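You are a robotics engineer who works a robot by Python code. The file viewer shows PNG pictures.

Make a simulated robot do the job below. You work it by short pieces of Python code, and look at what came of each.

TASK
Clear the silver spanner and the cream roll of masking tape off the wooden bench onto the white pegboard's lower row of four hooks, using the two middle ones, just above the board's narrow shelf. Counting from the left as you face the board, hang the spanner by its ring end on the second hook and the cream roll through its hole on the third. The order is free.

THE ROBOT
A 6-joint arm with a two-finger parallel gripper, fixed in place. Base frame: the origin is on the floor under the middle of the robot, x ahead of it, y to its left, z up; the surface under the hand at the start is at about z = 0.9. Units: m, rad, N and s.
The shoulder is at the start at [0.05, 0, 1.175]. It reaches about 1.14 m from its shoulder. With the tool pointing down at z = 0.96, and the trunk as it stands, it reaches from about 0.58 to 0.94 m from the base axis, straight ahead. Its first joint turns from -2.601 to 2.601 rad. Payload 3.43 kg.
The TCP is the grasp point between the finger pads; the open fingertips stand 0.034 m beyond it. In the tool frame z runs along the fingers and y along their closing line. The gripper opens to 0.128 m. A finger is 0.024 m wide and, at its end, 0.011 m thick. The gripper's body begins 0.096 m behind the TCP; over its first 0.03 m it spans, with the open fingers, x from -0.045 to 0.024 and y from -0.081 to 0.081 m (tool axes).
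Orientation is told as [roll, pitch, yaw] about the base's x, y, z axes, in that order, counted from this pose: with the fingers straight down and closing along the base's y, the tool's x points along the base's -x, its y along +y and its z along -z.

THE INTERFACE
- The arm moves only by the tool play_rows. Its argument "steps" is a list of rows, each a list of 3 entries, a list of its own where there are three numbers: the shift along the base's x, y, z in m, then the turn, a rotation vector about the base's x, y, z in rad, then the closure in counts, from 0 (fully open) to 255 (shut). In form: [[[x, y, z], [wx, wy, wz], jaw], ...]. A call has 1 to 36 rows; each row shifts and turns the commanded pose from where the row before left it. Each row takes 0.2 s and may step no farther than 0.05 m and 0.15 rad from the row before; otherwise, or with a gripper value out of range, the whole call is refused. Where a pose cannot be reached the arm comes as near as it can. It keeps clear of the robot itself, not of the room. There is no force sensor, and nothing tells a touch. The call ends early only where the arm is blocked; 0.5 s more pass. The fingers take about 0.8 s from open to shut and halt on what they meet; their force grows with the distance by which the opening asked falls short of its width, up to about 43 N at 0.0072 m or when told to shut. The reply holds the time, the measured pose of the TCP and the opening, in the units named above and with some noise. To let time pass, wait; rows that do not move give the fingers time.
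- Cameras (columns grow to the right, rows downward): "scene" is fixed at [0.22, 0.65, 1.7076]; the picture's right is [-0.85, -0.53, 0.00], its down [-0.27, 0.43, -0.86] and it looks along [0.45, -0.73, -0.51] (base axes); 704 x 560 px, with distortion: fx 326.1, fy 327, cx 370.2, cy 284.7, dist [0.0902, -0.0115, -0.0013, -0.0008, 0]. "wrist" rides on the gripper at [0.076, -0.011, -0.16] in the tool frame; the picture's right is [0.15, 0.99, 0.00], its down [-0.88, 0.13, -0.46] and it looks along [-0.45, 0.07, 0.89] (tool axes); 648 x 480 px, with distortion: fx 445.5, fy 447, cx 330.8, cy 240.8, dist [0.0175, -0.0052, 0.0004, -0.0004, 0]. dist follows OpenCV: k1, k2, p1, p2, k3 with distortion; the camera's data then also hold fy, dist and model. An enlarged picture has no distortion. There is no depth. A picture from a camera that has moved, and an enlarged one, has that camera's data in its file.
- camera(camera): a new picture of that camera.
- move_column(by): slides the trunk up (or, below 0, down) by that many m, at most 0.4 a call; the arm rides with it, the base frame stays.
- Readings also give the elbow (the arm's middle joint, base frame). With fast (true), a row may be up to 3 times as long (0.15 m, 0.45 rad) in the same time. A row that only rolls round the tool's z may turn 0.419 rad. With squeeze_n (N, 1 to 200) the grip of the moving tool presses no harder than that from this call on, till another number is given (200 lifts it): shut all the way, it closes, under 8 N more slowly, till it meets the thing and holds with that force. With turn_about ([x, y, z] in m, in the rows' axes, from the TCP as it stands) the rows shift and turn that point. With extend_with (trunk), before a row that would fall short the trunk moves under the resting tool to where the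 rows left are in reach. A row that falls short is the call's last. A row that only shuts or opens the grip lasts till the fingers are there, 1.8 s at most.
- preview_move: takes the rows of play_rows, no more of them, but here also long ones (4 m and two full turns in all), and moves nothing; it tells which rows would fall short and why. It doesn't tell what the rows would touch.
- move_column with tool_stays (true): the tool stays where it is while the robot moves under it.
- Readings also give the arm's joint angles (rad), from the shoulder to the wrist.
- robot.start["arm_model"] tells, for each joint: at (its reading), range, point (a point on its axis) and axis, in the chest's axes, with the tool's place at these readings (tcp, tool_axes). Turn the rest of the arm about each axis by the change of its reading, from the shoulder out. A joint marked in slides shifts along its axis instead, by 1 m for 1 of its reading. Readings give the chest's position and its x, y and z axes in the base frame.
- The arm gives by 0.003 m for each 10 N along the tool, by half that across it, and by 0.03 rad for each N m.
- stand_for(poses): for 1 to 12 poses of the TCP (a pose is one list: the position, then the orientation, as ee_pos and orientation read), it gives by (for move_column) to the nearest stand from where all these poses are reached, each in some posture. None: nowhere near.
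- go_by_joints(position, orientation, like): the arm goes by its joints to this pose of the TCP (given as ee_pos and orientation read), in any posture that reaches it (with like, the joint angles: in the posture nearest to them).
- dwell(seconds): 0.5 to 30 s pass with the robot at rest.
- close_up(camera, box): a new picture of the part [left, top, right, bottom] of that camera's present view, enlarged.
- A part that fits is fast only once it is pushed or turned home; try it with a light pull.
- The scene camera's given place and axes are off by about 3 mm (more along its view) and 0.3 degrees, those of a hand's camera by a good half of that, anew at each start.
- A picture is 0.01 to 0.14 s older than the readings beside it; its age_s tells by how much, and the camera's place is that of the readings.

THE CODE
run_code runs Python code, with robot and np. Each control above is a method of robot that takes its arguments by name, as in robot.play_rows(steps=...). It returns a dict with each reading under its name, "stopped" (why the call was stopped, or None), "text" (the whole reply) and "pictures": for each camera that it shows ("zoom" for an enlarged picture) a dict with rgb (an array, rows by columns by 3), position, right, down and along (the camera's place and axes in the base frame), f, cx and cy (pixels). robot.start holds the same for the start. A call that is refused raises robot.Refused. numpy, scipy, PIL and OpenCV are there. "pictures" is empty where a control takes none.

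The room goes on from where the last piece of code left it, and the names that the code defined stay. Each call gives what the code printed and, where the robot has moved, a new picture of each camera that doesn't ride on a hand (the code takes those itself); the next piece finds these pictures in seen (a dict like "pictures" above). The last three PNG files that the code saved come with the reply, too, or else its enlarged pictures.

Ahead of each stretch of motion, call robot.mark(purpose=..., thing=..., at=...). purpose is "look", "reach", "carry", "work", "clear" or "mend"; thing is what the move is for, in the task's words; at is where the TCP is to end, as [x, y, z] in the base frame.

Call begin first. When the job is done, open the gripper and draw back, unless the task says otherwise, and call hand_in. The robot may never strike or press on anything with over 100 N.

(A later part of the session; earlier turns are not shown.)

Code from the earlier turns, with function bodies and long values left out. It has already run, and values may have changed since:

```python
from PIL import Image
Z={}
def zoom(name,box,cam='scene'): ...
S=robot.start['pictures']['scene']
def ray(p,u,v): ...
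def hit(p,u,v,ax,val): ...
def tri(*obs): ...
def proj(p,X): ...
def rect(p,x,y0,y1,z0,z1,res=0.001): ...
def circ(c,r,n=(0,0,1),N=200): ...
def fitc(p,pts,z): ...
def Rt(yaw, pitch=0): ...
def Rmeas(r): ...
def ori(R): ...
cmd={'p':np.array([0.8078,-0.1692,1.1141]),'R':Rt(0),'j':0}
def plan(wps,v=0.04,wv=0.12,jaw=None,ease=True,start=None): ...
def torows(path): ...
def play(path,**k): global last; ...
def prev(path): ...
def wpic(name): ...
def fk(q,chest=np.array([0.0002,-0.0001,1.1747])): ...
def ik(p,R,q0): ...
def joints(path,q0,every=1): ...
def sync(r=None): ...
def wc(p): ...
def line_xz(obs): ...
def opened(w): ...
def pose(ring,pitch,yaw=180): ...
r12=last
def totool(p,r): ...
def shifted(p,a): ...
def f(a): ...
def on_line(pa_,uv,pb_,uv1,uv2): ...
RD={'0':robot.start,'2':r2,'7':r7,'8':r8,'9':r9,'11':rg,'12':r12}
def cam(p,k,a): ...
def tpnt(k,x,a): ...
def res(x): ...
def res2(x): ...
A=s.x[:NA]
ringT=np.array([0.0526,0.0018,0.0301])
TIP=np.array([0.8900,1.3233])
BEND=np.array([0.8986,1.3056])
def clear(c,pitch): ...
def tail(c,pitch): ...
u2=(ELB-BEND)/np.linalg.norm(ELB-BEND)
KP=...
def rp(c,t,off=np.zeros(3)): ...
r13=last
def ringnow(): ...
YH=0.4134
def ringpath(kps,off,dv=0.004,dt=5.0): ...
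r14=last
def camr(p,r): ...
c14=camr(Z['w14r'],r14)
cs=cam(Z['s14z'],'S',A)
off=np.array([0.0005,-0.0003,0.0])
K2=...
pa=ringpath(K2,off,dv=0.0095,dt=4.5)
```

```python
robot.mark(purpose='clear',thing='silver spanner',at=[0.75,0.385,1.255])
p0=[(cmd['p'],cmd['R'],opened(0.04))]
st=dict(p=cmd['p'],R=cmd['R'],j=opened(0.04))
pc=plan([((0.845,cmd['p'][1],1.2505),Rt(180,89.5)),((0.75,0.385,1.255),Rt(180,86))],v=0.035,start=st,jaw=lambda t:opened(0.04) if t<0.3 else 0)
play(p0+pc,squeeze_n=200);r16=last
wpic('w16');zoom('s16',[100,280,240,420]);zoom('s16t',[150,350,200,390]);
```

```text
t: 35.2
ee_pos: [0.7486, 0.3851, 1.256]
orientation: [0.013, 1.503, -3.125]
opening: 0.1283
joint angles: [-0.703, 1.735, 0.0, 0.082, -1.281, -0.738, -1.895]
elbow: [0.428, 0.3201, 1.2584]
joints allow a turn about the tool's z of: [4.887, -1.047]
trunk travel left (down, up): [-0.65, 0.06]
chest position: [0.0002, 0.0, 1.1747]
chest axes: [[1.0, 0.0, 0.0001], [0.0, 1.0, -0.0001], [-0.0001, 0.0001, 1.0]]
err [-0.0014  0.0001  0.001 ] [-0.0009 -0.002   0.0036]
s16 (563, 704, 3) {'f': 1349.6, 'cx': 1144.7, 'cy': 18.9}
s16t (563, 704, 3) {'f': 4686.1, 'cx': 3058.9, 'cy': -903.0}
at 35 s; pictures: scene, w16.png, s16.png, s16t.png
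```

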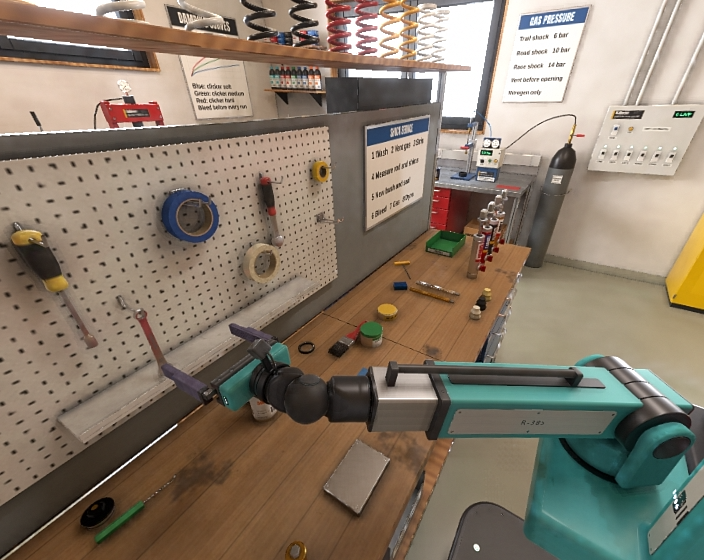

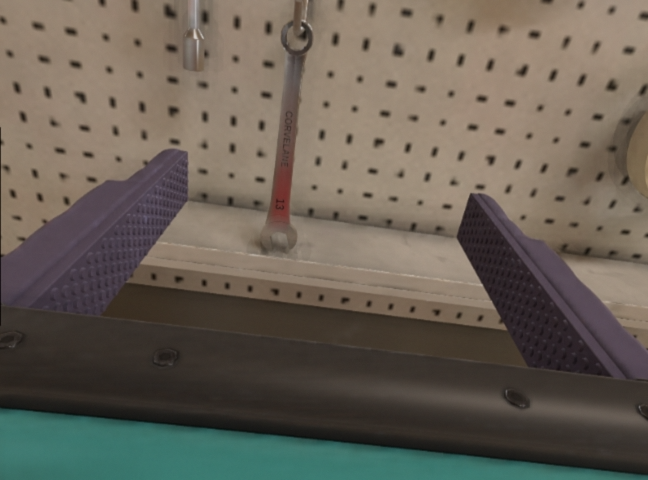

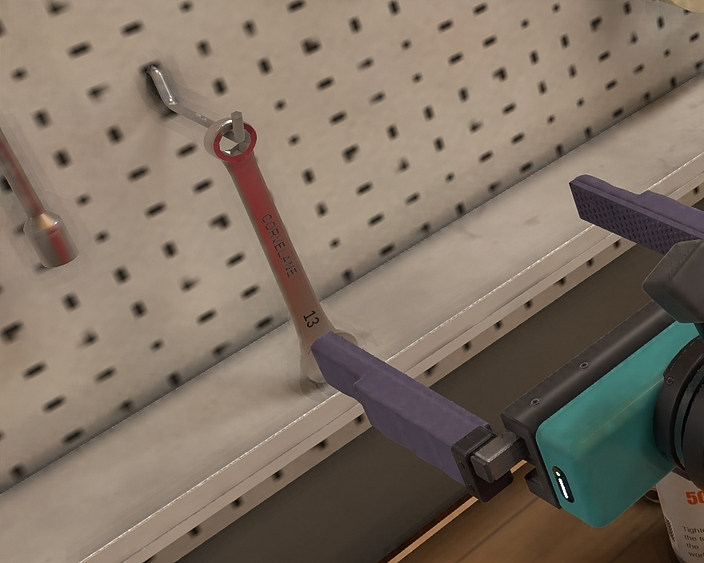

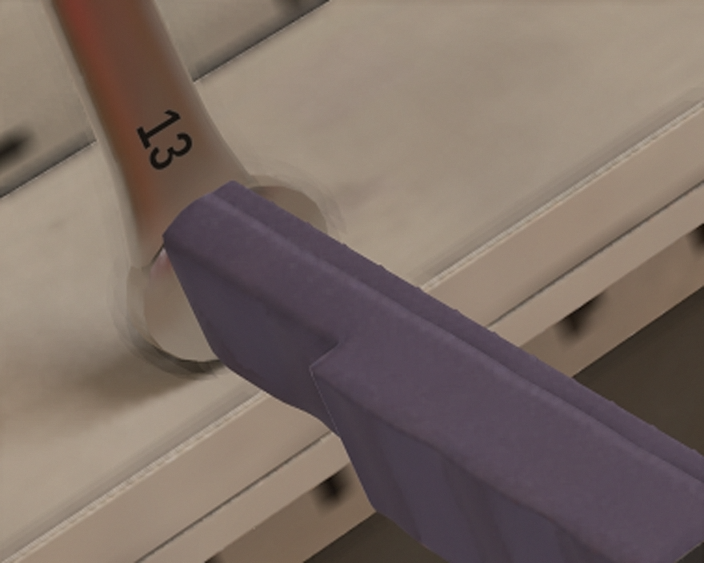

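```python
zoom('w16r',[245,0,353,80],'wrist');zoom('w16t',[225,200,333,280],'wrist');zoom('s16z',[115,283,165,323]);
```

```text
w16r (481, 648, 3) {'f': 2679.7, 'cx': 514.7, 'cy': 1440.3}
w16t (481, 648, 3) {'f': 2675.6, 'cx': 634.7, 'cy': 245.1}
s16z (563, 704, 3) {'f': 4761.6, 'cx': 3577.8, 'cy': 21.5}
at 35 s; pictures: w16r.png, w16t.png, s16z.png
```

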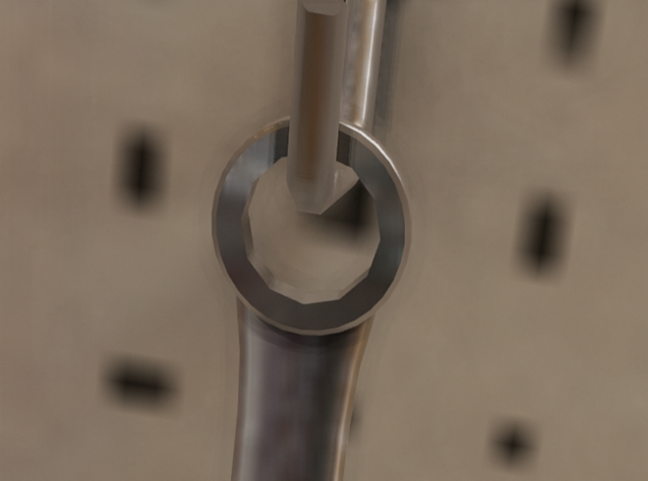

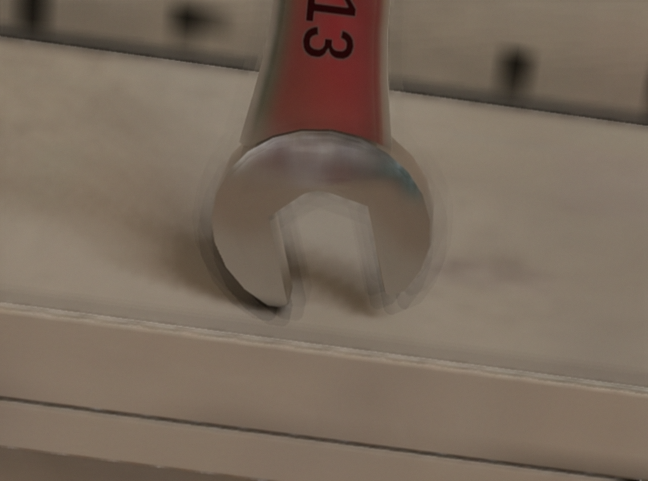

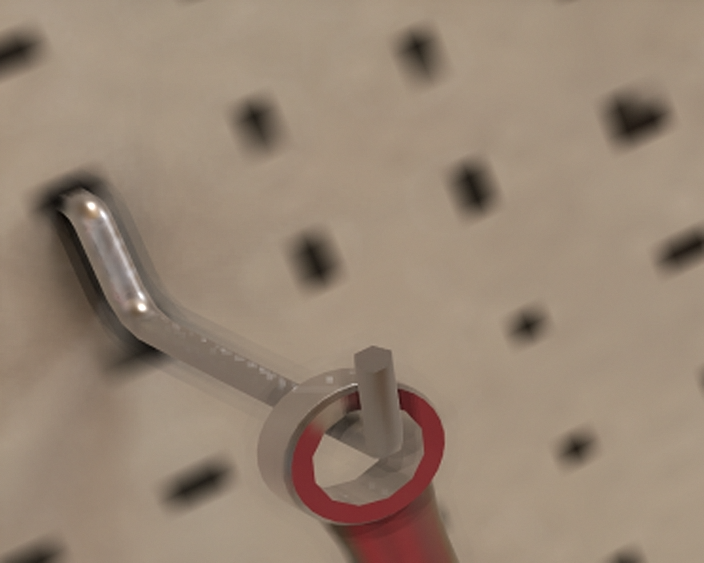

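```python
cr=camr(Z['w16r'],r16);ct=camr(Z['w16t'],r16)
ring,e=tri((cr,311,229),(cam(Z['s16z'],'S',A),368,452));print('ring front centre',ring,e)
print('tip',tri((cr,325,3),(cam(Z['s16z'],'S',A),374,360)))
t13,e=tri((ct,327,23),(cam(Z['s16t'],'S',A),165,138));print('13 mark',t13,e)
for x in (ring[0]+0.0015,t13[0]):
    print('jaw tips',hit(ct,283,308,0,x),hit(ct,388,302,0,x))
print('shelf back',hit(ct,450,98,0,0.9731),'lip',hit(ct,300,345,0,0.8755))
print('wire',hit(cr,314,187,0,BEND[0]))
now=robot.camera(camera='scene')['pictures']['scene']['rgb']
Image.fromarray(np.hstack([S['rgb'][130:560,0:460],now[130:560,0:460]])).resize((1840,860),Image.BICUBIC).save('cmp.png')
zoom('s16r',[225,215,315,287]);
```

```text
ring front centre [0.9065 0.4134 1.3013] [0.0004, 0.0004]
tip (array([0.8902, 0.4134, 1.3236]), [0.0007, 0.0007])
13 mark [0.9047 0.4137 1.1824] [0.0004, 0.0004]
jaw tips [0.908  0.4159 1.1359] [0.908  0.4015 1.1392]
jaw tips [0.9047 0.4157 1.1381] [0.9047 0.4014 1.1413]
shelf back [0.9731 0.3971 1.1376] lip [0.8755 0.411  1.1519]
wire [0.8986 0.4127 1.3066]
s16r (563, 704, 3) {'f': 2575.5, 'cx': 1131.3, 'cy': 544.7}
at 35 s; pictures: cmp.png, s16r.png
```

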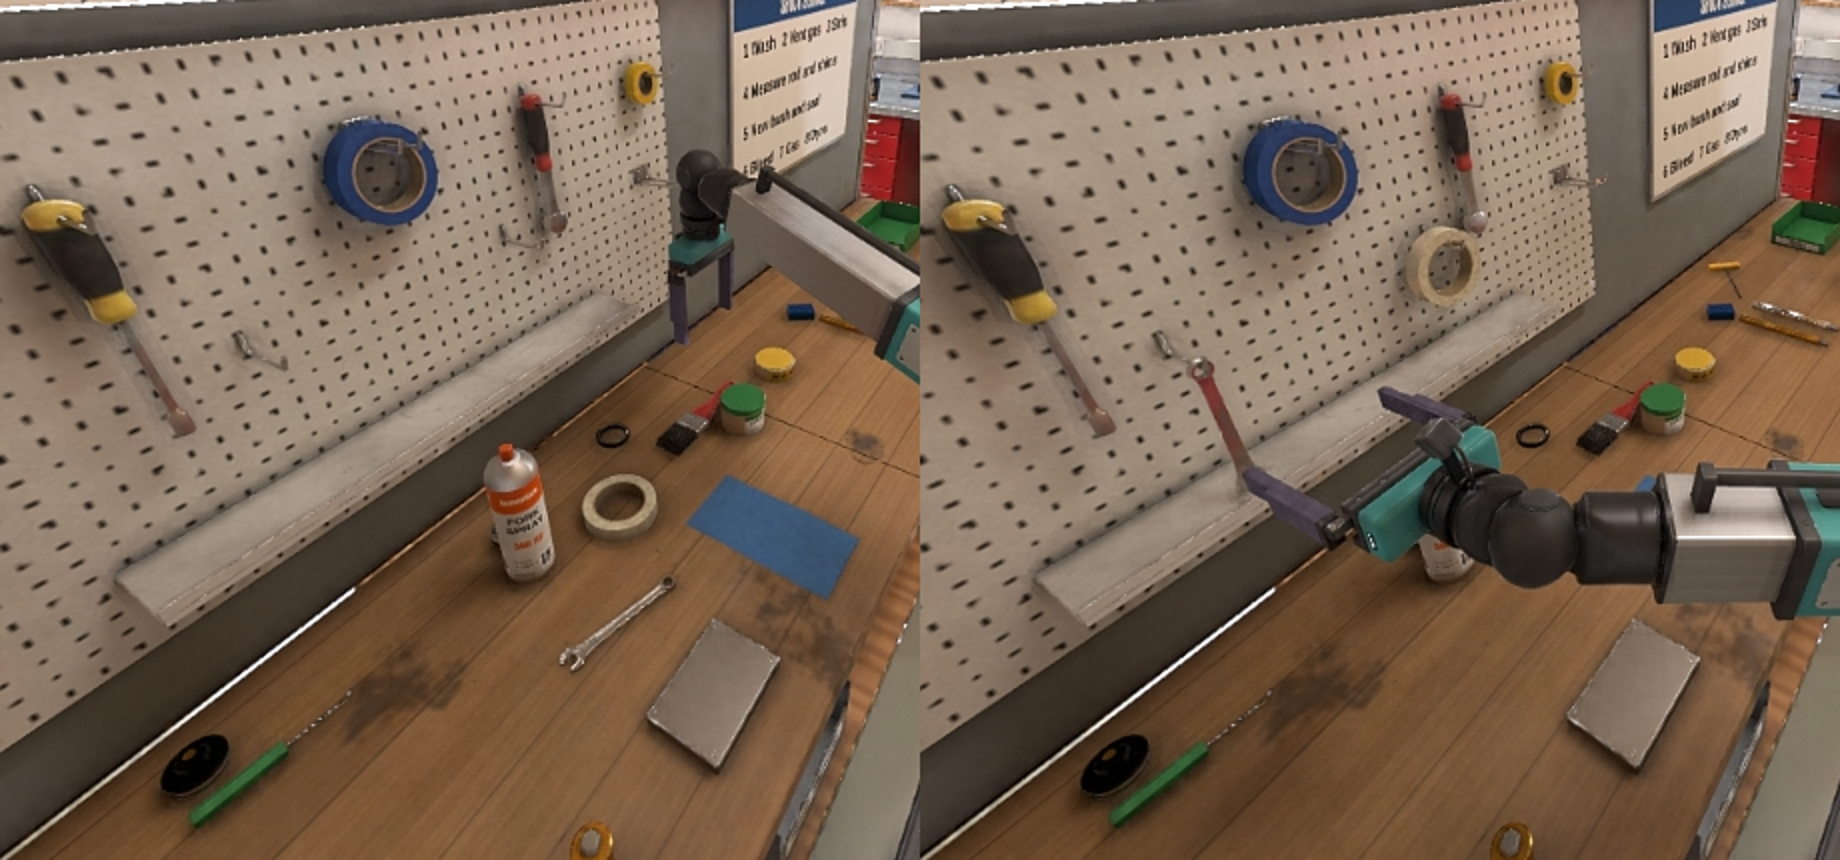

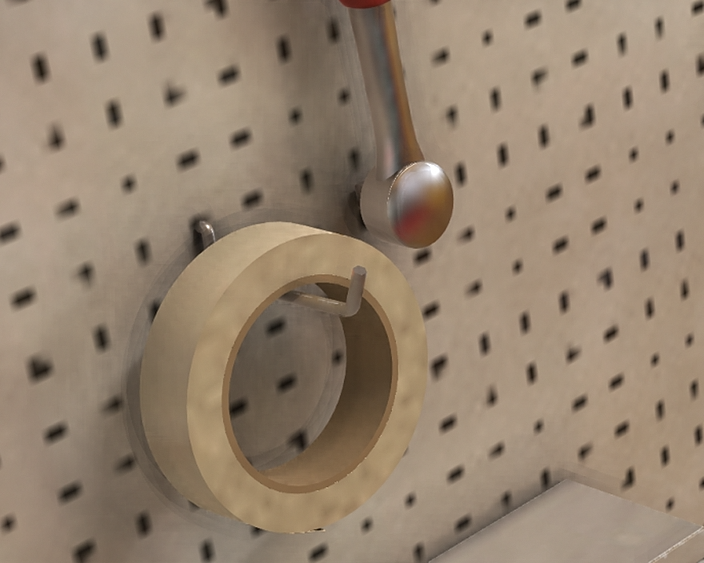

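Request:
hand_in()

```text
Handed in.
```

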